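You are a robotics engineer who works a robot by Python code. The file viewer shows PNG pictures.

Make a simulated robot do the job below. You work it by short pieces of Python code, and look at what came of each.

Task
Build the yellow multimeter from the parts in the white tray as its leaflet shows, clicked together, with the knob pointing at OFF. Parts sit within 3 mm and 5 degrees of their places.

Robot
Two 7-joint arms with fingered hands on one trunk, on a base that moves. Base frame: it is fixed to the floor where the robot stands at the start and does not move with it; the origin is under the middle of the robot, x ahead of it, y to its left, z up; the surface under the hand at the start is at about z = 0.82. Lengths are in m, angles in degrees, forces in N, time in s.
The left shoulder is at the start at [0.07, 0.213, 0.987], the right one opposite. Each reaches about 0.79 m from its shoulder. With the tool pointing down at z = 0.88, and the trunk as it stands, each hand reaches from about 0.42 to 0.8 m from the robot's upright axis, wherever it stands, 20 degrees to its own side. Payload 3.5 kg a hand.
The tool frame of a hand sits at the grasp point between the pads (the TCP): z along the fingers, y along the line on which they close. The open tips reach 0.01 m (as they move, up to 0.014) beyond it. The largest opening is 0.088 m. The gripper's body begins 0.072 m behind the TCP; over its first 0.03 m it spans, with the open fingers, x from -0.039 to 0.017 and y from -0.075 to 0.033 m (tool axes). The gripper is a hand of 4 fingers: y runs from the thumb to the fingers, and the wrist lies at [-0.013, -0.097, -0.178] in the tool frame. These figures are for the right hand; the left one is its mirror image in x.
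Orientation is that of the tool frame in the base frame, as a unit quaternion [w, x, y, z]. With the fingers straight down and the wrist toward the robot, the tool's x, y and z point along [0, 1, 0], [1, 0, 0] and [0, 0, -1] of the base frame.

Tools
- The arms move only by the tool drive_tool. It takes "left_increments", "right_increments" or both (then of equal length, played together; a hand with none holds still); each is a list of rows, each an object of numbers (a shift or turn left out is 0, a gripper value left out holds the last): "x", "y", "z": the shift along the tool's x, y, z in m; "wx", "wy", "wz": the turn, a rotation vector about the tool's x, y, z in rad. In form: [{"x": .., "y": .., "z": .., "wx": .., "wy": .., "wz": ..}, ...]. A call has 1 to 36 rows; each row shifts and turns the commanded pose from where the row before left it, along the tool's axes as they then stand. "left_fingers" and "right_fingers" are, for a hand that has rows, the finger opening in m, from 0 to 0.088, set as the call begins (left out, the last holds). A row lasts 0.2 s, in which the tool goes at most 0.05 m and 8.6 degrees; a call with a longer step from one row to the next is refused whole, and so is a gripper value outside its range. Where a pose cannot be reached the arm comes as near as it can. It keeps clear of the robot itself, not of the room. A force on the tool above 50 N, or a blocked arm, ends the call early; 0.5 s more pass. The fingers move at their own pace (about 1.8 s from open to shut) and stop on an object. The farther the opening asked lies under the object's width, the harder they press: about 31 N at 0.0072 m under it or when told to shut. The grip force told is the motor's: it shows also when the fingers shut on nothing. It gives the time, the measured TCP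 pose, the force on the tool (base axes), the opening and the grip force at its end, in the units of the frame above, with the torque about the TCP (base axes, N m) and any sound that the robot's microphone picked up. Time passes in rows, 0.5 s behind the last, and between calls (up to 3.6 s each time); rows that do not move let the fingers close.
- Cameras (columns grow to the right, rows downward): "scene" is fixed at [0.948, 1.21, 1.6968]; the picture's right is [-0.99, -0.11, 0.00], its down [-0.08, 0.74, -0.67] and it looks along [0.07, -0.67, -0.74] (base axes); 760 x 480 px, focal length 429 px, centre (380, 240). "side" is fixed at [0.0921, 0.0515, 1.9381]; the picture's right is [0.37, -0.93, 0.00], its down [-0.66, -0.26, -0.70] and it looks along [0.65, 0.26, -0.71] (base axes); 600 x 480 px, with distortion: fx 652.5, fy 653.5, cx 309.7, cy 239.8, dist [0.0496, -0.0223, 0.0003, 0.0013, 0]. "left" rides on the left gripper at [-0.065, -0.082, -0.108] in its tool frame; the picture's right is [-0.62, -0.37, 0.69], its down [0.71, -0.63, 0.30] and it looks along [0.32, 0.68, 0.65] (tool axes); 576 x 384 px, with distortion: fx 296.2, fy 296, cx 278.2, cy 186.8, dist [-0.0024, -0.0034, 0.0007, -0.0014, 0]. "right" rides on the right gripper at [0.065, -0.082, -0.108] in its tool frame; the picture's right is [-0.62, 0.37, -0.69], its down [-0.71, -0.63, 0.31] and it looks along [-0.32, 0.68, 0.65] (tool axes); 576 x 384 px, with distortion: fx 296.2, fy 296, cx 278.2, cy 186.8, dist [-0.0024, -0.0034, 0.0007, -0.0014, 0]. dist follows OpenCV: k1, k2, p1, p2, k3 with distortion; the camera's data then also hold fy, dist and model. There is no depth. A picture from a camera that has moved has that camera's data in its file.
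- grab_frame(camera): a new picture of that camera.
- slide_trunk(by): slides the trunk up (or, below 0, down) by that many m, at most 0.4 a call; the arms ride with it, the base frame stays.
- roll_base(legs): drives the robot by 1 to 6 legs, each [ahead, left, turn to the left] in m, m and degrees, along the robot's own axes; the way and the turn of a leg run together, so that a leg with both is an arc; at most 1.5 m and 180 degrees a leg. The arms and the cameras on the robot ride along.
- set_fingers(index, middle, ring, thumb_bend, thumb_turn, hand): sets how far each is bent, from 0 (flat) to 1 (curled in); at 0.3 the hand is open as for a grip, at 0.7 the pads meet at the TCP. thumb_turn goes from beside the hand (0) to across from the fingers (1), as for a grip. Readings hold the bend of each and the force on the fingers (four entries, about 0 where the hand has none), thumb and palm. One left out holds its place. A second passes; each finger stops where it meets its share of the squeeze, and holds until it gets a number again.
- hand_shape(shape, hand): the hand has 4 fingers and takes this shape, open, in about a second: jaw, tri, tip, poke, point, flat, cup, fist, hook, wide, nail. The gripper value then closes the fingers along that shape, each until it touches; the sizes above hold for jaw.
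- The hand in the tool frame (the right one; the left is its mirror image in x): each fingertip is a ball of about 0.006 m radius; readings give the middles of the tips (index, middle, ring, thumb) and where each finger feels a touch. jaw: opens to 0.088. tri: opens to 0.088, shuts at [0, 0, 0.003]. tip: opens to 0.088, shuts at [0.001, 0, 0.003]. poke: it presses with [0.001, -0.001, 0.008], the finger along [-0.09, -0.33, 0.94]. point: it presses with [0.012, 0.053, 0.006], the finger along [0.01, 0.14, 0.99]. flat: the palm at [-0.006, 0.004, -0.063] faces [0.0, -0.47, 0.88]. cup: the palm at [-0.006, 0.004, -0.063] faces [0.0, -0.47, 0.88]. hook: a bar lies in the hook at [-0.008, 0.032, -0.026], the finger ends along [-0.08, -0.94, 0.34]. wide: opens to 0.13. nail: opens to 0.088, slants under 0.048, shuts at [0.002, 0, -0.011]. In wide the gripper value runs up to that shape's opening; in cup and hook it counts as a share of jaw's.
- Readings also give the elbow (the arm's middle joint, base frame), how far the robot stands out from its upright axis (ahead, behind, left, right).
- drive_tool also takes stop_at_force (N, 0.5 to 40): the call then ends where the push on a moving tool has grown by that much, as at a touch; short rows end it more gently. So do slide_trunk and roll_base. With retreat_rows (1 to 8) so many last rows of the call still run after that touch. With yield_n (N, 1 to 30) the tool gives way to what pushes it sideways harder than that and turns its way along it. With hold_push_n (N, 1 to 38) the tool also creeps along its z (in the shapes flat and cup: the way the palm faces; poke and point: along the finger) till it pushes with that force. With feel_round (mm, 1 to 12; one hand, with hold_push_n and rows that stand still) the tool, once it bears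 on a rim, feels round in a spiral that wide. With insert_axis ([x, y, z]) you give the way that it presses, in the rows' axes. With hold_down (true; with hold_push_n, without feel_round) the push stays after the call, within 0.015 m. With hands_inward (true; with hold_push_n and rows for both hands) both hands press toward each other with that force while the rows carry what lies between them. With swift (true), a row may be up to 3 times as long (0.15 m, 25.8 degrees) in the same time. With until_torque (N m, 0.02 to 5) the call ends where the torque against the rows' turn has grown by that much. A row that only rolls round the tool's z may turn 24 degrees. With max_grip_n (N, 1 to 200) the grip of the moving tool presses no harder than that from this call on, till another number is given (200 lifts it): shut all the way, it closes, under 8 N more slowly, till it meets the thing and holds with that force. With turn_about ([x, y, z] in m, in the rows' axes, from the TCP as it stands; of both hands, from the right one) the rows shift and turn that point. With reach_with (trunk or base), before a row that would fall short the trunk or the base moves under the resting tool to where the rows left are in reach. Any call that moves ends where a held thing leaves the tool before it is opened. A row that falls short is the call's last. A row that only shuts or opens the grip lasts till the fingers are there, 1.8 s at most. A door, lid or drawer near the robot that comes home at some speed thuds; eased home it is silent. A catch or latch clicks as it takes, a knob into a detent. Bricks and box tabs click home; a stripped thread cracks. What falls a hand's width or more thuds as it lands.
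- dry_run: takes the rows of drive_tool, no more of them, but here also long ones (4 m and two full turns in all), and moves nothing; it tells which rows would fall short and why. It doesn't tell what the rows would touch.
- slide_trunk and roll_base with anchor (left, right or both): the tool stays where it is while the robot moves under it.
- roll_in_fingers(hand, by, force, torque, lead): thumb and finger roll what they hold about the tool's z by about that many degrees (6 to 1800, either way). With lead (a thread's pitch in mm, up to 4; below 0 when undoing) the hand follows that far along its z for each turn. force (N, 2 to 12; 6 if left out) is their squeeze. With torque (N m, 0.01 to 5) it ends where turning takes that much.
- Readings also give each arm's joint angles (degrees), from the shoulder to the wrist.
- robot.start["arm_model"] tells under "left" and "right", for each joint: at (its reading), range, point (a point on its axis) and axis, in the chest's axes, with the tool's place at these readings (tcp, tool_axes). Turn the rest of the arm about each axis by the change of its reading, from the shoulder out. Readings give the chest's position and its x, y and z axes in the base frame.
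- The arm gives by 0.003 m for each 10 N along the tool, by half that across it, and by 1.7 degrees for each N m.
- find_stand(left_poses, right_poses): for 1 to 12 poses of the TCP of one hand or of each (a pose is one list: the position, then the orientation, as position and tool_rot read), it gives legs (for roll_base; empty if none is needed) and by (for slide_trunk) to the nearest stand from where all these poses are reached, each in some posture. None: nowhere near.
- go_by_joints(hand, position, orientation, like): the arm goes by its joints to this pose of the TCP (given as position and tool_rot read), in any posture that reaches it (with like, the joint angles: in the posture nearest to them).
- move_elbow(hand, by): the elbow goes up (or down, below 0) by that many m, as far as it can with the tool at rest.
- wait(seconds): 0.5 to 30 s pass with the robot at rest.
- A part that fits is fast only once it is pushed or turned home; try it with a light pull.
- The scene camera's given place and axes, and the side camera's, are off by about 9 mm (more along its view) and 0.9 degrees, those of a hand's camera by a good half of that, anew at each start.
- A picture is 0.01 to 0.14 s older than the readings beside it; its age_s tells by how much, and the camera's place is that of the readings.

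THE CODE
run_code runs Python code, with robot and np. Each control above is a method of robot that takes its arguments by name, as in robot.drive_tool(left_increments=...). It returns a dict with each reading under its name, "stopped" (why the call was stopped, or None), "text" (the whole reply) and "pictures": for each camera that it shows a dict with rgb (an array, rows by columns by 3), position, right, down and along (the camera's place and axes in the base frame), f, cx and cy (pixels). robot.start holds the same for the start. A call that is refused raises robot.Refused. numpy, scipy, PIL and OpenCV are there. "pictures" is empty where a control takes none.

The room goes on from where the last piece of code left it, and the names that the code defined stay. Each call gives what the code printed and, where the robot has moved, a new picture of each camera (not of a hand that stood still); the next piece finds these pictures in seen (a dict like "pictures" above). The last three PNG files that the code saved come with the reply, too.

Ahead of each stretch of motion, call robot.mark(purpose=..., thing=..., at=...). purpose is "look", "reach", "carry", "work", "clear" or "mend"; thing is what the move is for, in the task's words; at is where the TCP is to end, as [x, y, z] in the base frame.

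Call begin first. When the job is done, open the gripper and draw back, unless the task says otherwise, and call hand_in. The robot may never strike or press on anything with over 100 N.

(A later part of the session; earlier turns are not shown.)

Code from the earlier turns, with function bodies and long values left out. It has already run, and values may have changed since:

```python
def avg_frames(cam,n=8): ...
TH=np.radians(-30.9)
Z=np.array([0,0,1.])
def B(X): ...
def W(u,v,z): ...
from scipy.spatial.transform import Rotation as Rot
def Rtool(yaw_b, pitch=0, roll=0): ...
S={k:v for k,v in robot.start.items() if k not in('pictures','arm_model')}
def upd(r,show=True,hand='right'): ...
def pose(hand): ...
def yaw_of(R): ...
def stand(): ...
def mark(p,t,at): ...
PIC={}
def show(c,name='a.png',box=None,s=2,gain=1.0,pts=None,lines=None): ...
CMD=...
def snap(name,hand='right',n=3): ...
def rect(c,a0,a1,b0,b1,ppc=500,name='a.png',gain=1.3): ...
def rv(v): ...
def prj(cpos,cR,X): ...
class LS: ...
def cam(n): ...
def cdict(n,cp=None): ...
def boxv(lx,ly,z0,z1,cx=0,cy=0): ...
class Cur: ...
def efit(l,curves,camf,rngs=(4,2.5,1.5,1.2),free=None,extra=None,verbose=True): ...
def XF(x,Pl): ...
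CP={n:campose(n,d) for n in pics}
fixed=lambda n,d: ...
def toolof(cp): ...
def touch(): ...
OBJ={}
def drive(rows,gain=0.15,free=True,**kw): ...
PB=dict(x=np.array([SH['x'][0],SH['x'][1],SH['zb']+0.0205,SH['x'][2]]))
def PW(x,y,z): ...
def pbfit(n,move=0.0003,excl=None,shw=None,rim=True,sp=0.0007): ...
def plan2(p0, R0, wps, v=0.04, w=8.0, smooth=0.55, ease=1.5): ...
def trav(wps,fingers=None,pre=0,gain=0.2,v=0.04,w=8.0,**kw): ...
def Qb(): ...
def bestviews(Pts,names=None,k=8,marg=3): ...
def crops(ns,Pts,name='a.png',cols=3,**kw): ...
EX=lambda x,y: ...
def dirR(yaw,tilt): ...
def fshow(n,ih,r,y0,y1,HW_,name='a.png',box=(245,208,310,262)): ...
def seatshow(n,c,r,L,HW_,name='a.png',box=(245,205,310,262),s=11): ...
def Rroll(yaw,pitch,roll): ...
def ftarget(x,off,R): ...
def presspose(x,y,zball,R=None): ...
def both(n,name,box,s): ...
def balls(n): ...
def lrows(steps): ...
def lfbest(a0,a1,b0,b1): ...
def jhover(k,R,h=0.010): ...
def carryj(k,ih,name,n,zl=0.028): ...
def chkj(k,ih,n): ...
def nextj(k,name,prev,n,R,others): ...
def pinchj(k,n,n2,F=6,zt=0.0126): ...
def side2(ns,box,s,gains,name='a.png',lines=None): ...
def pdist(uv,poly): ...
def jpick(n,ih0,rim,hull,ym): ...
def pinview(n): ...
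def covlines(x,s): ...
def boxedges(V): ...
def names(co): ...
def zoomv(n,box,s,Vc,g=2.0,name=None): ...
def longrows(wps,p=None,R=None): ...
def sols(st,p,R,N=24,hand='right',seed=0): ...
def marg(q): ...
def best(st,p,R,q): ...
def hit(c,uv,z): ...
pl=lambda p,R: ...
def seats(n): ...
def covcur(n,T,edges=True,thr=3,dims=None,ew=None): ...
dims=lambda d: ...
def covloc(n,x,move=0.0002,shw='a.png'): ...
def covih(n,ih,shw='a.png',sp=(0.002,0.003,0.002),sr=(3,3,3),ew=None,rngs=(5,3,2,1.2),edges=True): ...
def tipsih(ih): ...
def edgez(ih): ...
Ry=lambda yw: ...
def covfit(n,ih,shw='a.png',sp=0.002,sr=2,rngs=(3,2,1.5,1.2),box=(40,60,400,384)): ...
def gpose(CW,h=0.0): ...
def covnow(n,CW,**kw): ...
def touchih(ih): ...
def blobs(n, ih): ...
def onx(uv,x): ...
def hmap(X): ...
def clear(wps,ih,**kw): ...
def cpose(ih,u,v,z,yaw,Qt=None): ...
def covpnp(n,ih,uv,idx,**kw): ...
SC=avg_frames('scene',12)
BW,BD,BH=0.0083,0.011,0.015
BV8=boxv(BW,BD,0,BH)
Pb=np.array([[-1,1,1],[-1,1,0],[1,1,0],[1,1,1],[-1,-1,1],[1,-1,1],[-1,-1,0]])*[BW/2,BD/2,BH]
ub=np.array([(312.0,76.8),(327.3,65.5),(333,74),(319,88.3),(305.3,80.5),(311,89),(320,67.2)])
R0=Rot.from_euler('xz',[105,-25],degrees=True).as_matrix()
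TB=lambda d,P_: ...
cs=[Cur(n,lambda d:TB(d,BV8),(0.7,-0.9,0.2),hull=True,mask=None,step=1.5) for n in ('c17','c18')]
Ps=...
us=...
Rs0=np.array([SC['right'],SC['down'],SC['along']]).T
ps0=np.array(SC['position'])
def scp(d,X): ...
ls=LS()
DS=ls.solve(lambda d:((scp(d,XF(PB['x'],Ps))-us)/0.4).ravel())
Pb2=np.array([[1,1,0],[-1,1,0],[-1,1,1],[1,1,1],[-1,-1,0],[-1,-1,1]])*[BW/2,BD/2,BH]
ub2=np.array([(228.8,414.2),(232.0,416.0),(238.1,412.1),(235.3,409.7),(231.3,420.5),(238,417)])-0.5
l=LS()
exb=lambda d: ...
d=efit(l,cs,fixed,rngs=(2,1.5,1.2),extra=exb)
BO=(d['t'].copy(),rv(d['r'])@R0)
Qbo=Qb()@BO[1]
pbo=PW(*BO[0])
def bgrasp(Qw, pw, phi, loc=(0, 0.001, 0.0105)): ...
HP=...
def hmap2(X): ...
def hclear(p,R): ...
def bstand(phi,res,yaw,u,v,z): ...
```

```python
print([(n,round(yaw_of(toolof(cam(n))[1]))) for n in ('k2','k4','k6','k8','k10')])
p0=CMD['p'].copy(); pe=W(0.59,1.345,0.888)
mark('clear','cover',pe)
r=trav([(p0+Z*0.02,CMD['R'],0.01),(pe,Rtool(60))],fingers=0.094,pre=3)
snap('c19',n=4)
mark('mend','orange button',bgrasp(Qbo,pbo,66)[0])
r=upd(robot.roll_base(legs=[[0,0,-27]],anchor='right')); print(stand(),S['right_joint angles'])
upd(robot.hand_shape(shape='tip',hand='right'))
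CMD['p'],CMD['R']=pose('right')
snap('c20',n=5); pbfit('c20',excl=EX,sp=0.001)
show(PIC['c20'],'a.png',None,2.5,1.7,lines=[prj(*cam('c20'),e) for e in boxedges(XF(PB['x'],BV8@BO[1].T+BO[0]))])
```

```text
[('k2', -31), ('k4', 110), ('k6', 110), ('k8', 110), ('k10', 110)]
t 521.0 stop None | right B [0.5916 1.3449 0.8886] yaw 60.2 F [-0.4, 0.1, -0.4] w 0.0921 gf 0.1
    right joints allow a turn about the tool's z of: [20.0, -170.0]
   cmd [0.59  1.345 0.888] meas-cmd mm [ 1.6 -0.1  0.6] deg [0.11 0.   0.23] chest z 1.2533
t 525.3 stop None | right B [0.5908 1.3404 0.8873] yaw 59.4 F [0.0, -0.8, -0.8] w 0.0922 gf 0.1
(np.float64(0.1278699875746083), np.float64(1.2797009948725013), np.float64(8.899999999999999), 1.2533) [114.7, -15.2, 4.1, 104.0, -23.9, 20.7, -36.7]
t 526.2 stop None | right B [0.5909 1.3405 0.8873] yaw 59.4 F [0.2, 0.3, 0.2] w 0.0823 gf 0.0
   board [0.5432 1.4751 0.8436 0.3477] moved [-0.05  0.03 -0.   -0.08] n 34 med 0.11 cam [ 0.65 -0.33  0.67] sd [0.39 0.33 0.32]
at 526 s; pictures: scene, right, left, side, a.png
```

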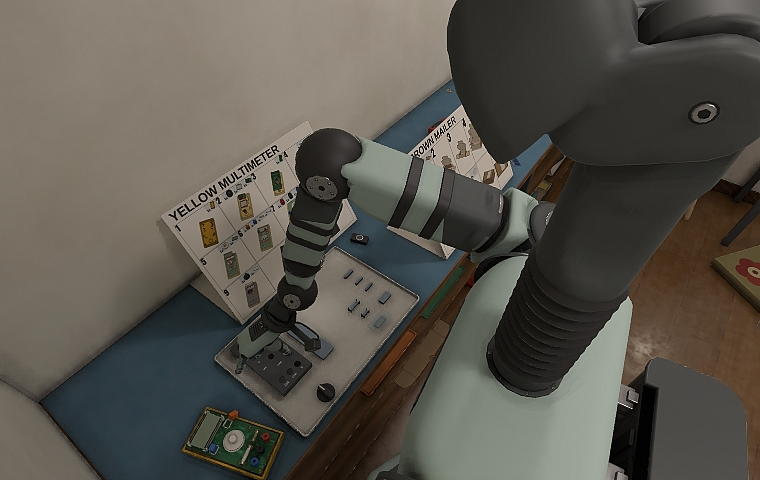

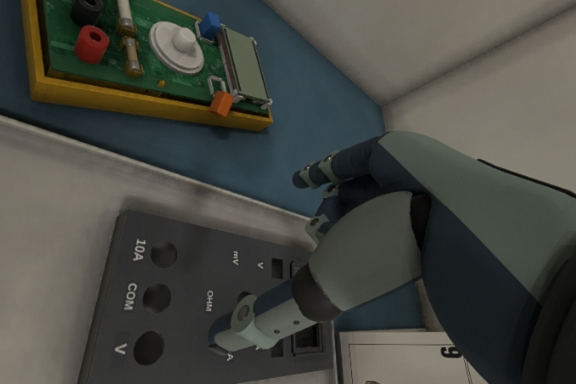

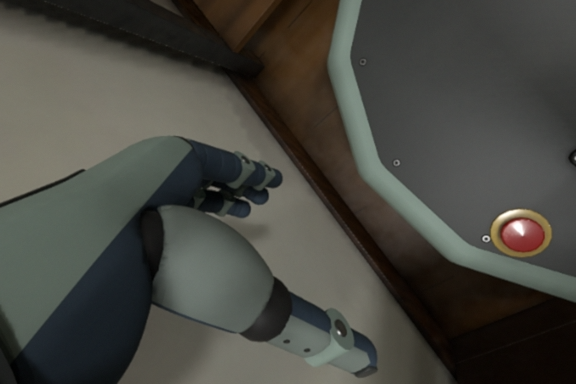

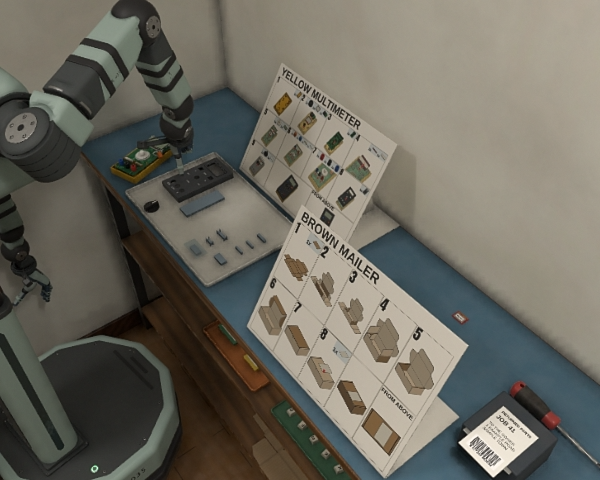

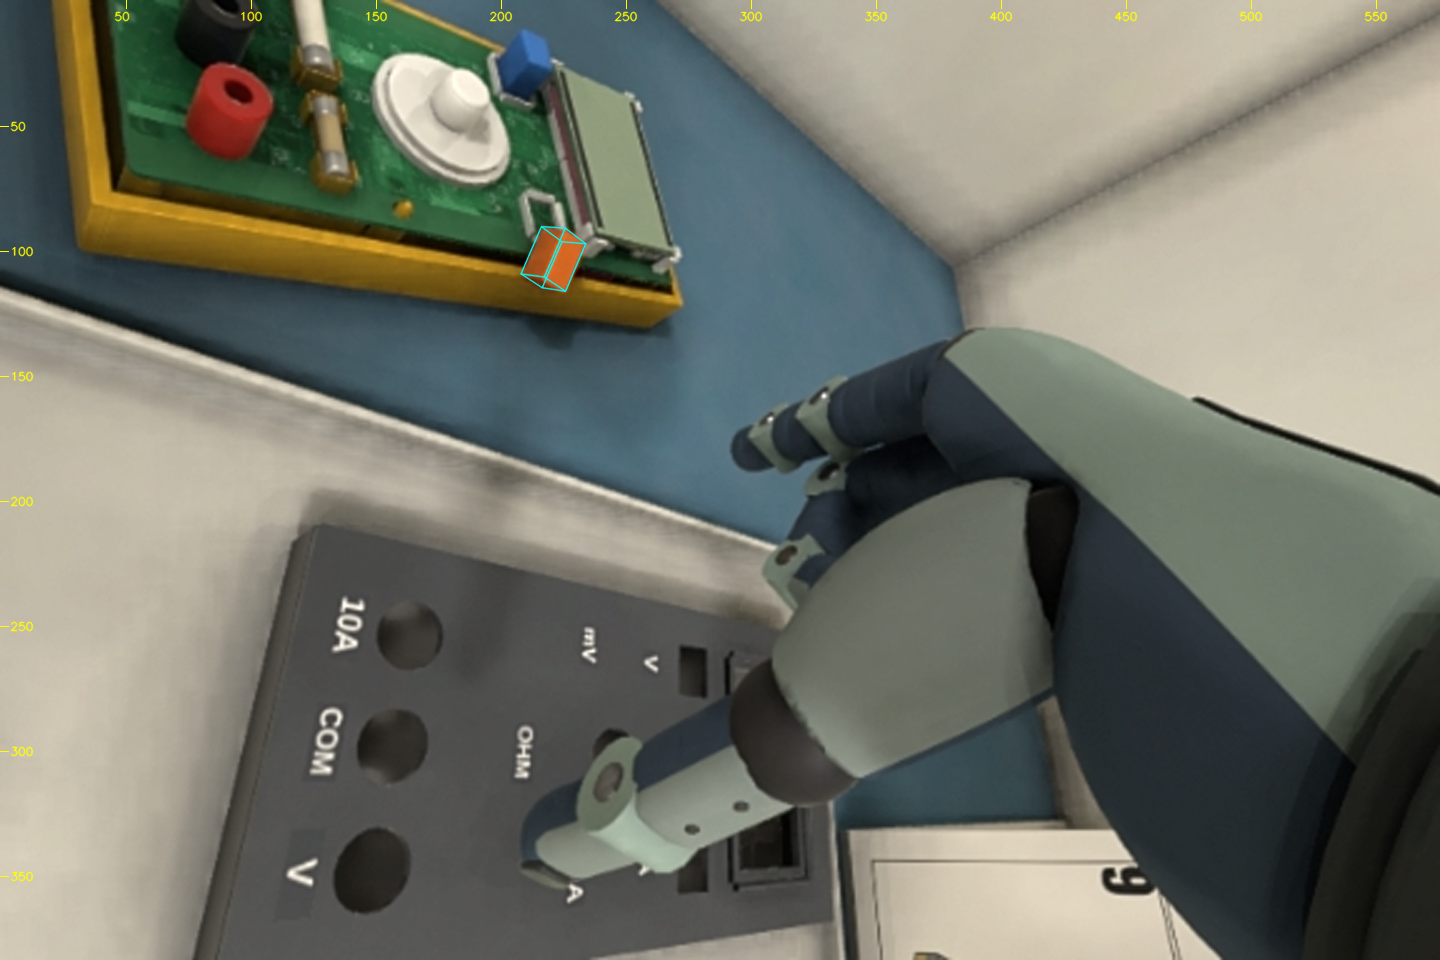

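```python
def borefit(ns,BO,sp=0.0004,sr=1.5,shw=None,mask=None,keep=None):
    l=LS(); l.add('t',BO[0],sp); l.add('r',[0,0,0],np.radians(sr)); T=lambda d,P_: XF(PB['x'],np.asarray(P_)@(rv(d['r'])@BO[1]).T+d['t'])
    cs=[Cur(n,lambda d:T(d,BV8),(0.7,-0.9,0.2),hull=True,mask=mask,step=1.5,keep=keep) for n in ns]; d=efit(l,cs,fixed,rngs=(2.5,1.5,1.2))
    print('   button',(d['t']*1e3).round(2),np.degrees(d['r']).round(1))
    if shw:
        n=ns[-1]; c=prj(*cam(n),T(d,[[0,0,0.0075]]))[0]; show(PIC[n],shw,(c[0]-45,c[1]-45,c[0]+45,c[1]+45),12,1.7,lines=[prj(*cam(n),e) for e in boxedges(T(d,BV8))])
    return d['t'].copy(),rv(d['r'])@BO[1]
BO=borefit(['c17','c18','c20'],BO)
Qbo=Qb()@BO[1]; pbo=PW(*BO[0]); PHI=66; LOC=(0,0.001,0.0108)
pg,Rg=bgrasp(Qbo,pbo,PHI,LOC); ph=pg-Rg[:,2]*0.017; e_=toolof(CP['c20'])[0]-CMD['p']; print(B(e_)*1e3)
wps=[(pg-Rg[:,2]*0.04+Z*0.005,Rg),(ph-e_*0.6,Rg,0.008)]
_,Pn,Rn=plan2(CMD['p'],CMD['R'],wps); print([hclear(p,R).min() for p,R in zip(Pn,Rn)])
mark('mend','orange button',pg)
r=trav(wps,fingers=0.018,max_grip_n=5); print(S['right_joint angles'])
snap('c21',n=5); pbfit('c21',excl=EX,sp=0.001); BO2=borefit(['c20','c21'],BO,shw='a.png',mask=True)
def tipsb(n,BO):
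    p,R=toolof(cam(n)); Q=Qb()@BO[1]; t=((np.array(S['right_fingertips'])@R.T+p-PW(*BO[0]))@Q*1e3).round(1); print('   tips in button',t[0],t[3],touch())
    return R.T@(PW(*BO[0])-p),R.T@Q
ih=tipsb('c21',BO2); print('pinch point in tool',((ih[0]+ih[1]@LOC)*1e3).round(2))
```

```text
fit c17 n 39 med|e| 0.17 rms 0.19
  fit c18 n 39 med|e| 0.14 rms 0.17
  fit c20 n 42 med|e| 0.14 rms 0.22
   button [ 22.89 -34.62   9.34] [-1.1  0.9 -0. ]
[0.8232 0.9817 1.4251]
[np.float64(51.0), np.float64(51.0), np.float64(50.0), np.float64(49.0), np.float64(48.0), np.float64(47.0), np.float64(47.0), np.float64(45.0), np.float64(39.0), np.float64(47.0), np.float64(42.0), np.float64(36.0), np.float64(30.0), np.float64(20.0), np.float64(12.0), np.float64(10.0)]
t 529.8 stop None | right B [0.5796 1.4249 0.8584] yaw -2.8 F [0.2, 0.0, 0.0] w 0.0182 gf 0.0
    right joints allow a turn about the tool's z of: [160.0, -80.0]
   cmd [0.5795 1.4239 0.8591] meas-cmd mm [ 0.2  1.1 -0.7] deg [0.13 0.07 0.02] chest z 1.2533
[89.1, 4.9, 26.6, 95.5, -21.9, 35.6, 8.4]
   board [0.5432 1.4751 0.8436 0.347 ] moved [ 0.01  0.06 -0.   -0.04] n 36 med 0.17 cam [-0.05 -0.54  1.64] sd [0.32 0.3  0.23]
  fit c20 n 42 med|e| 0.12 rms 0.30
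  fit c21 n 42 med|e| 0.15 rms 0.24
   button [ 23.78 -33.92   8.48] [-0.8  1.9 -0.7]
   tips in button [15.2 17.7 18. ] [-15.8  18.5  20.1] []
pinch point in tool [ 0.01 -0.1  21.12]
at 530 s; pictures: scene, right, side, a.png
```

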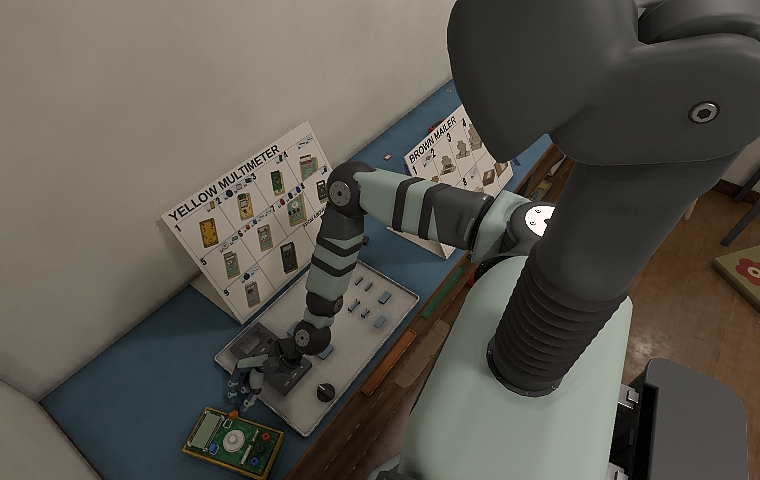

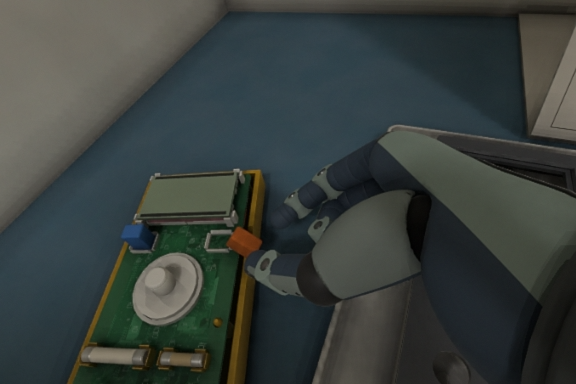

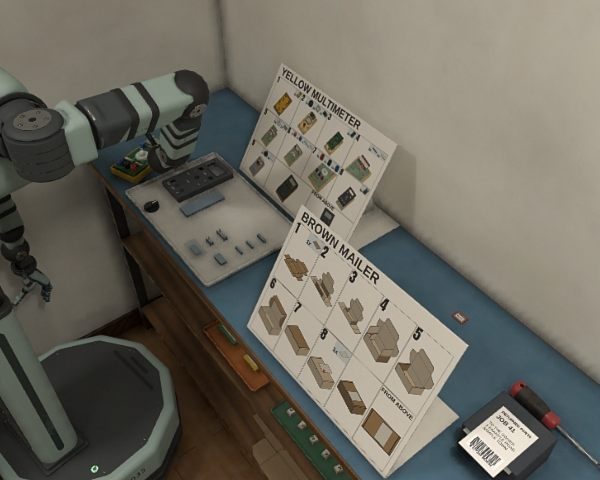

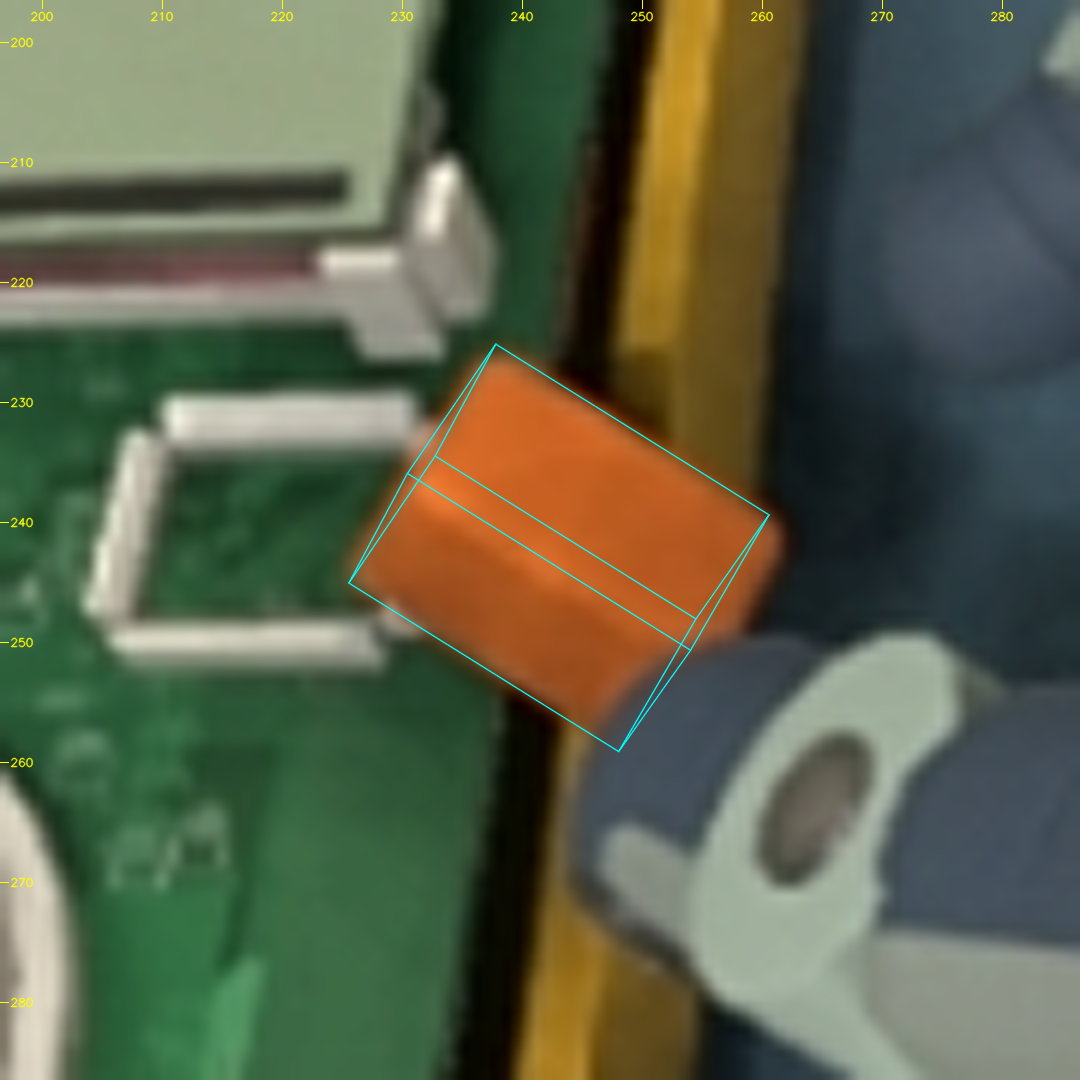

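```python
kp=lambda uv:~((uv[:,1]>248.5)&(uv[:,0]>243))|(uv[:,1]<150)
BO2=borefit(['c20','c21'],(BO2[0]*0.5+BO[0]*0.5,BO2[1]),shw=None,mask=None,keep=kp)
ih=tipsb('c21',BO2); pp=ih[0]+ih[1]@LOC; print('pinch point in tool',(pp*1e3).round(2),np.degrees(np.arccos(ih[1][1,0])))
dt=pp-np.array([0.0003,-0.0005,0.0028])
r=trav([(CMD['p']+CMD['R']@(dt*[1,1,0.5]),CMD['R'],0.005),(CMD['p']+CMD['R']@dt,CMD['R'],0.003)],stop_at_force=2.5,free=False)
snap('c22',n=6); pbfit('c22',excl=EX,sp=0.001)
kp2=lambda uv:~((uv[:,1]>246)&(uv[:,0]>246))&~((uv[:,1]<229)&(uv[:,0]>268))|(uv[:,1]<150)
BO3=borefit(['c20','c22'],BO2,shw='a.png',mask=None,keep=kp2)
ih=tipsb('c22',BO3); pp=ih[0]+ih[1]@LOC; print('pinch point in tool',(pp*1e3).round(2))
```

```text
fit c20 n 42 med|e| 0.12 rms 0.28
  fit c21 n 41 med|e| 0.12 rms 0.23
   button [ 23.94 -33.83   8.24] [-0.3  0.8 -0.1]
   tips in button [15.  17.9 18. ] [-16.   18.5  20.4] []
pinch point in tool [-0.03 -0.01 21.27] 2.5308501714490212
t 531.6 stop None | right B [0.5773 1.4387 0.8497] yaw -2.8 F [-1.4, -2.2, 1.3] w 0.0184 gf 0.1
    right joints allow a turn about the tool's z of: [140.0, -70.0]
   cmd [0.5768 1.4385 0.8477] meas-cmd mm [0.5 0.2 2. ] deg [0.1  0.05 0.02] chest z 1.2533
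   board [0.5432 1.4751 0.8436 0.3462] moved [ 0.04 -0.05  0.   -0.05] n 38 med 0.14 cam [-0.34  0.75  0.01] sd [0.31 0.29 0.19]
  fit c20 n 42 med|e| 0.14 rms 0.26
  fit c22 n 32 med|e| 0.21 rms 0.24
   button [ 24.44 -33.5    7.7 ] [-0.2  0.9 -0. ]
   tips in button [15.4  2.7 10.1] [-15.5   2.2  12.5] ['right_touch: [-, -, -, [-0.0056, -0.0171, 0.0085]]']
pinch point in tool [-0.39 -0.35  4.07]
at 532 s; pictures: scene, right, side, a.png
```

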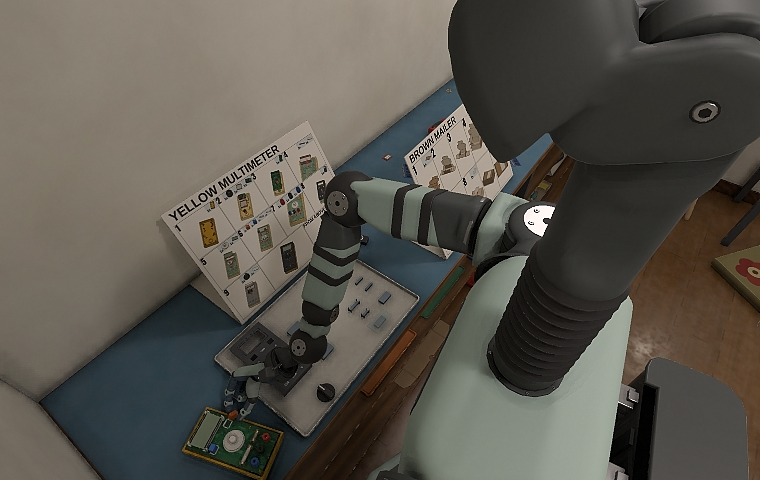

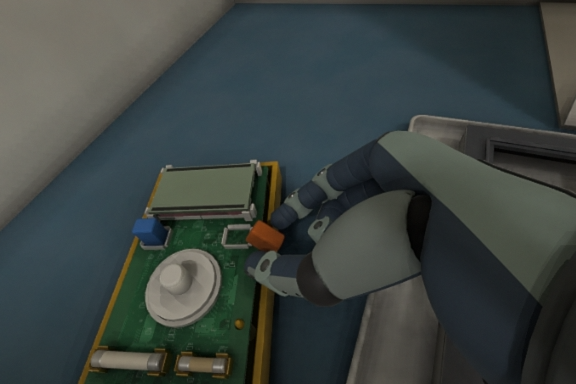

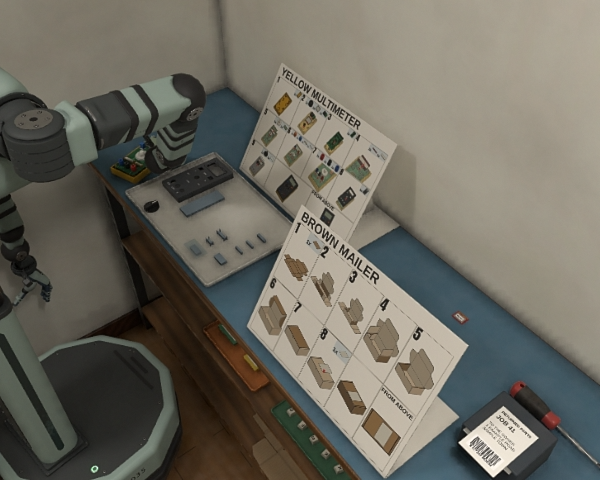

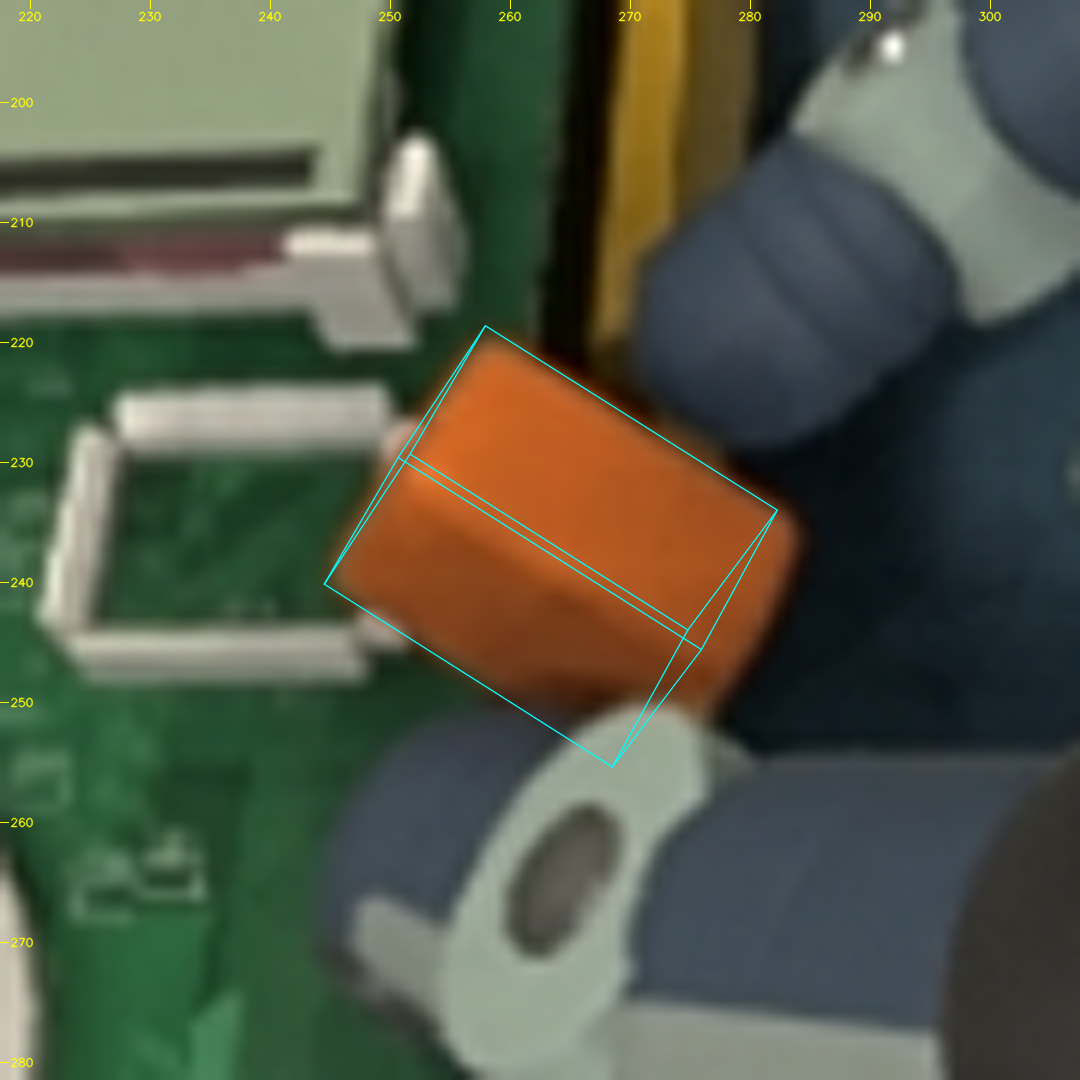

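```python
d_=CMD['R'].T@(Z*0.0008)
r=drive([dict(x=float(d_[0]),y=float(d_[1]),z=float(d_[2])),{},{},{},{}],right_fingers=0.0,max_grip_n=5,gain=0,free=False)
print(S['right_fingertips'],S['right_finger forces'],touch())
snap('c23',n=6); pbfit('c23',excl=EX,sp=0.001)
show(PIC['c23'],'a.png',(218,190,308,280),12,1.7,lines=[prj(*cam('c23'),e) for e in boxedges(XF(PB['x'],BV8@BO3[1].T+BO3[0]))])
ih=tipsb('c23',BO3)
```

```text
t 534.0 stop None | right B [0.5765 1.4387 0.8488] yaw -2.8 F [0.0, -0.1, -0.1] w 0.0 gf 5.2
    right joints allow a turn about the tool's z of: [150.0, -70.0]
   cmd [0.5768 1.4385 0.8485] meas-cmd mm [-0.3  0.3  0.3] deg [0.1  0.05 0.02] chest z 1.2533
[[0.0013, 0.0033, 0.0033], [-0.0083, -0.0019, -0.0475], [-0.0207, -0.004, -0.0524], [0.0003, -0.0058, 0.0021]] [0.1, 0.0, 0.1, 0.0, 0.0, 0.0] []
   board [0.5432 1.475  0.8436 0.3464] moved [-0.02 -0.03 -0.    0.01] n 37 med 0.17 cam [0.29 0.52 1.03] sd [0.31 0.3  0.18]
   tips in button [3.3 2.3 9. ] [-5.7  2.6 10.8] []
at 534 s; pictures: scene, right, side, a.png
```

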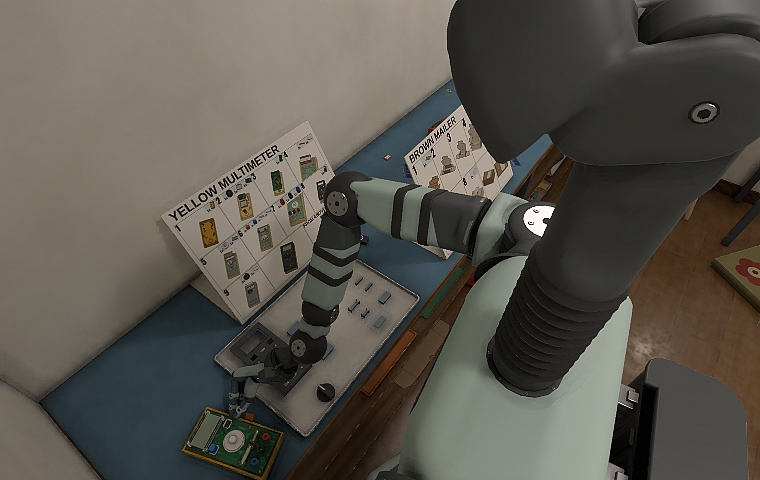

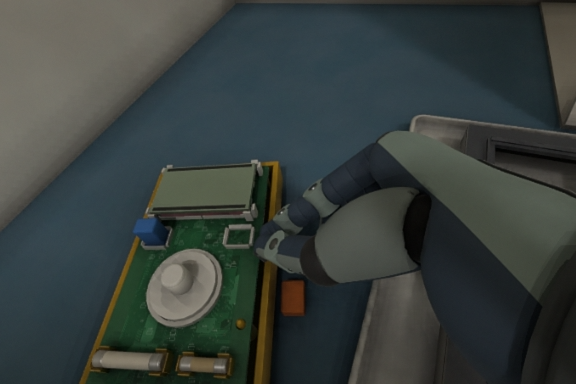

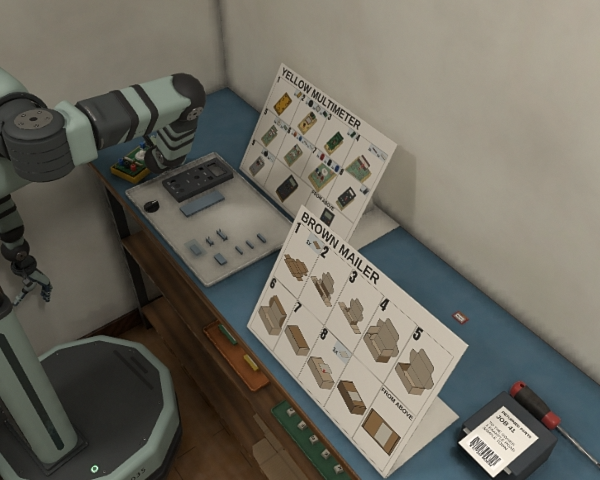

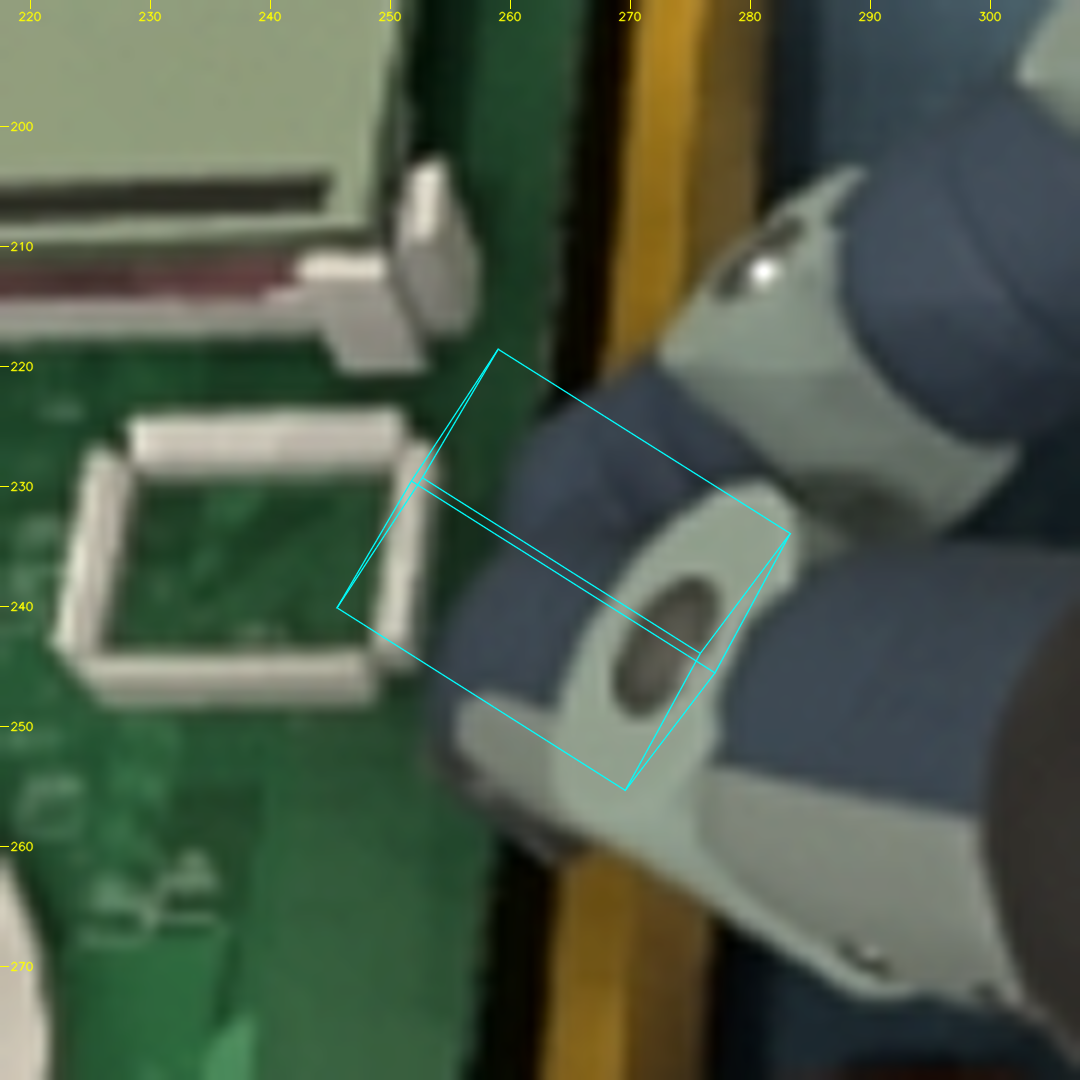

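```python
snap('c24',n=12); CP['c24']=CP['c23']
show(PIC['c24'],'a.png',(262,265,325,330),16,2.2)
SC=avg_frames('scene',12); show(SC,'b.png',(232,400,268,432),28,1.8)
SD=avg_frames('side',8); show(SD,'c.png',(125,145,175,195),18,1.8)
print([ (round(a),n) for a,n,_ in bestviews(XF(OBJ['bO']['x'],BV8),k=14)])
```

```text
[(29, 'a2'), (27, 'k2'), (27, 'k3'), (26, 'a0'), (26, 'a1'), (25, 'b2'), (25, 'k1'), (25, 'b3'), (22, 'b1'), (22, 'z2'), (22, 'z3'), (21, 'b4'), (21, 'o3'), (21, 'o2')]
at 534 s; pictures: a.png, b.png, c.png
```

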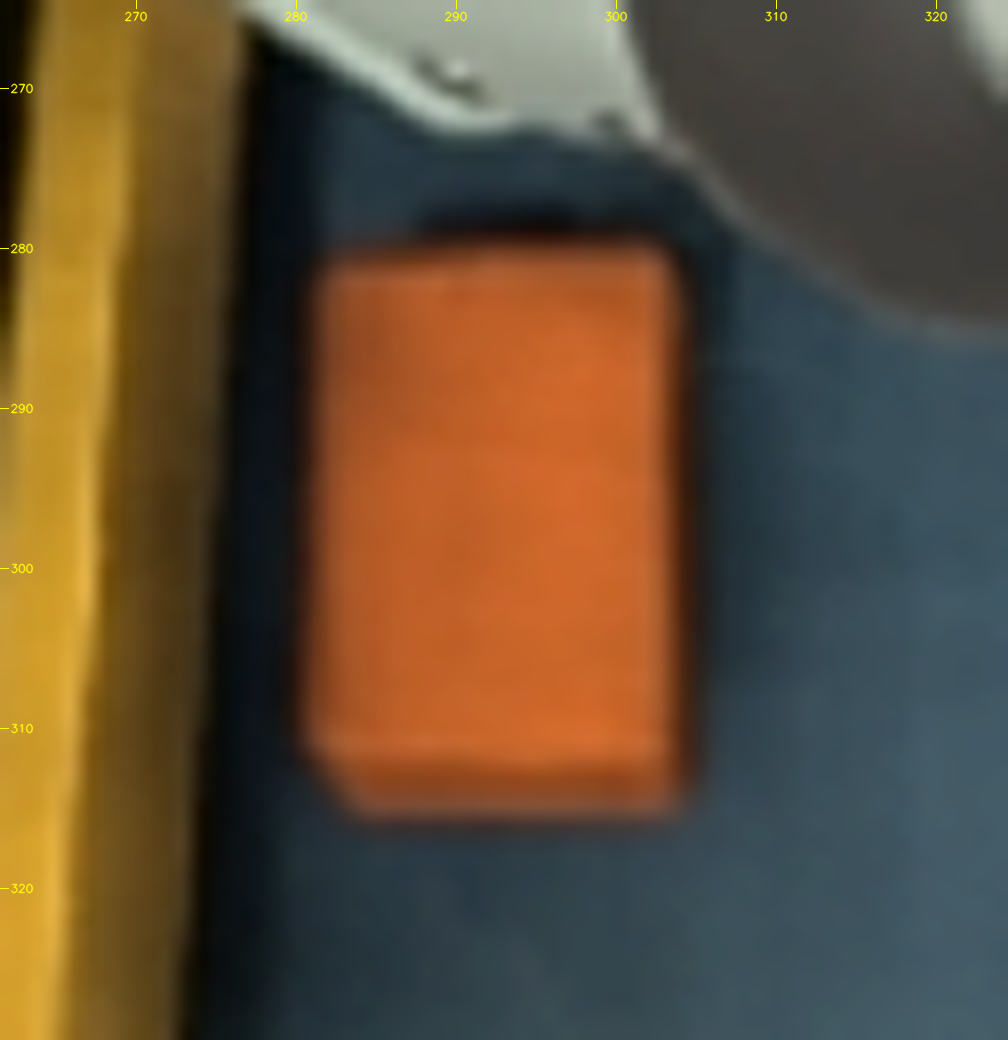

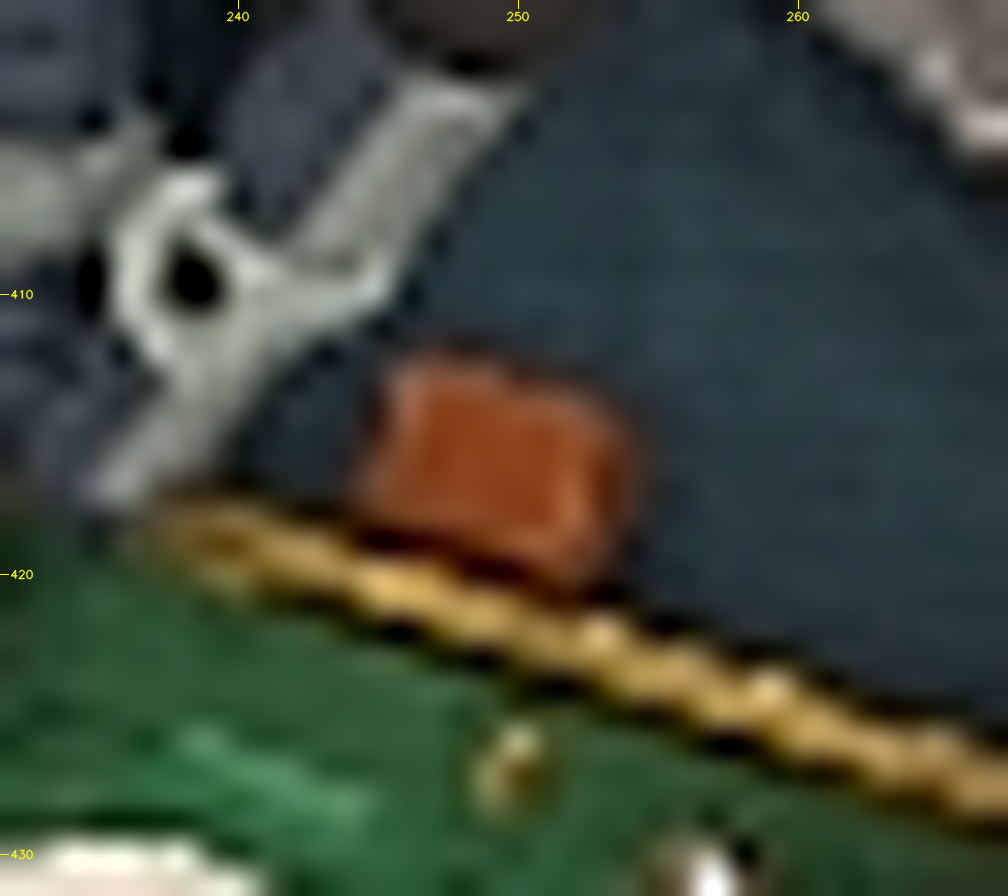

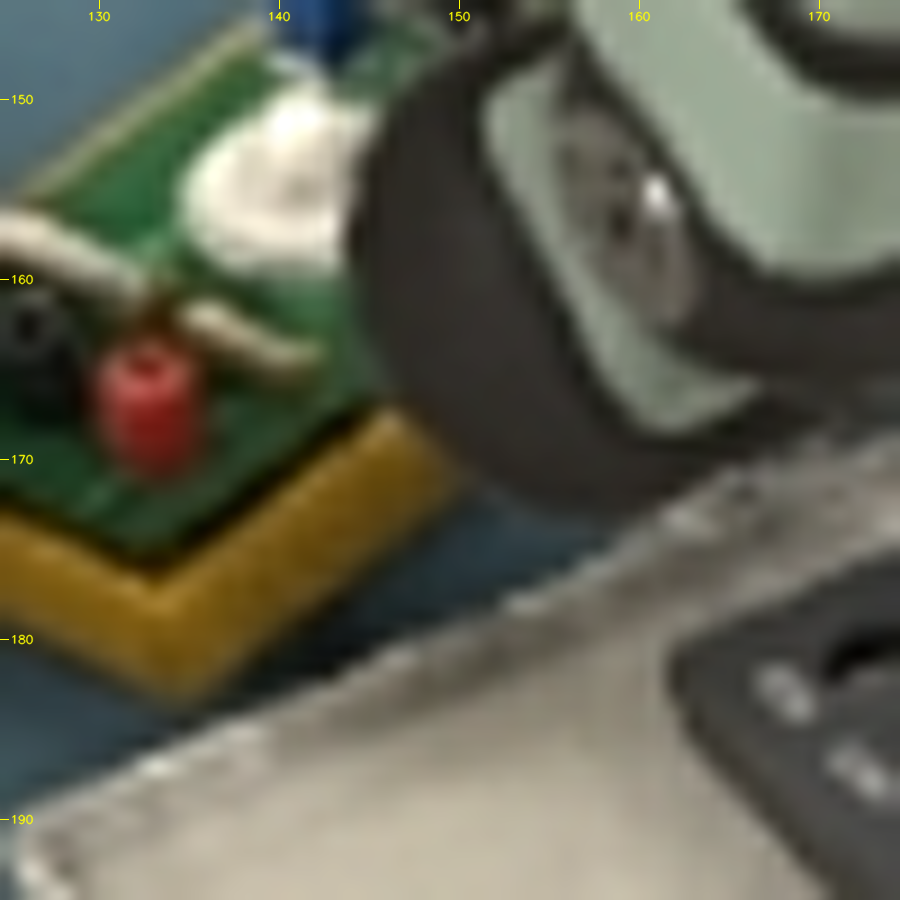

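```python
R1=np.array([[0,0,1.],[0,1,0],[-1,0,0]]).T   # button x up, y along board y, z toward -x
l=LS(); l.add('c',[-0.003,-0.062,0.0],[0.01,0.01,0.3]); l.add('s',[BW,BD,BH],0.0006)
def TBl(d,P_): Rz_=rv([0,0,d['c'][2]]); return XF(PB['x'],(np.asarray(P_)-[0,0,d['s'][2]/2])@(Rz_@R1).T+[d['c'][0],d['c'][1],-0.0213+d['s'][0]/2])
Pq=np.array([[1,1,0],[1,-1,0],[1,1,1],[1,-1,1],[-1,1,1],[-1,-1,1]])*[BW/2,BD/2,BH]; uq=np.array([(281.2,280.7),(303.5,279.6),(280.2,311.5),(303.8,312),(283.8,315.7),(304.6,315.5)])
d=l.solve(lambda d:((prj(*cam('c24'),TBl(d,Pq))-uq)/0.6).ravel())
cs=[Cur('c24',lambda d:TBl(d,boxv(d['s'][0],d['s'][1],0,d['s'][2])),(0.9,0,-0.5),hull=True,mask=None,step=1.5)]
d=efit(l,cs,fixed,rngs=(2,1.5,1.2)); print((d['c']*[1e3,1e3,57.3]).round(2),(d['s']*1e3).round(2))
Rb=rv([0,0,d['c'][2]])@R1; BO4=(np.array([d['c'][0],d['c'][1],-0.0213+BW/2])-Rb[:,2]*BH/2,Rb); print(B(PW(d['c'][0],d['c'][1],0)))
show(PIC['c24'],'a.png',(262,265,325,330),12,2.2,lines=[prj(*cam('c24'),e) for e in boxedges(XF(PB['x'],BV8@BO4[1].T+BO4[0]))])
crops(['a2','k2','a0','k1','a1','b2'],XF(OBJ['bO']['x'],BV8),'b.png',size=420,pad=8,gain=1.6)
n6=lfbest(1,2,1,2); print(n6[:3]); rect(cdict('j1'),1,2,1,2,800,'c.png',1.6)
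```

```text
fit c24 n 65 med|e| 0.08 rms 0.21
[ -2.94 -52.82   1.39] [ 8.67 10.85 15.48]
[0.5584 1.4244 0.8436]
[(103.56216137136504, 't2', array([212., 218.])), (66.57387639597091, 'c9', array([495., 171.])), (66.43751447161118, 'c10', array([494., 171.]))]
at 534 s; pictures: a.png, b.png, c.png
```

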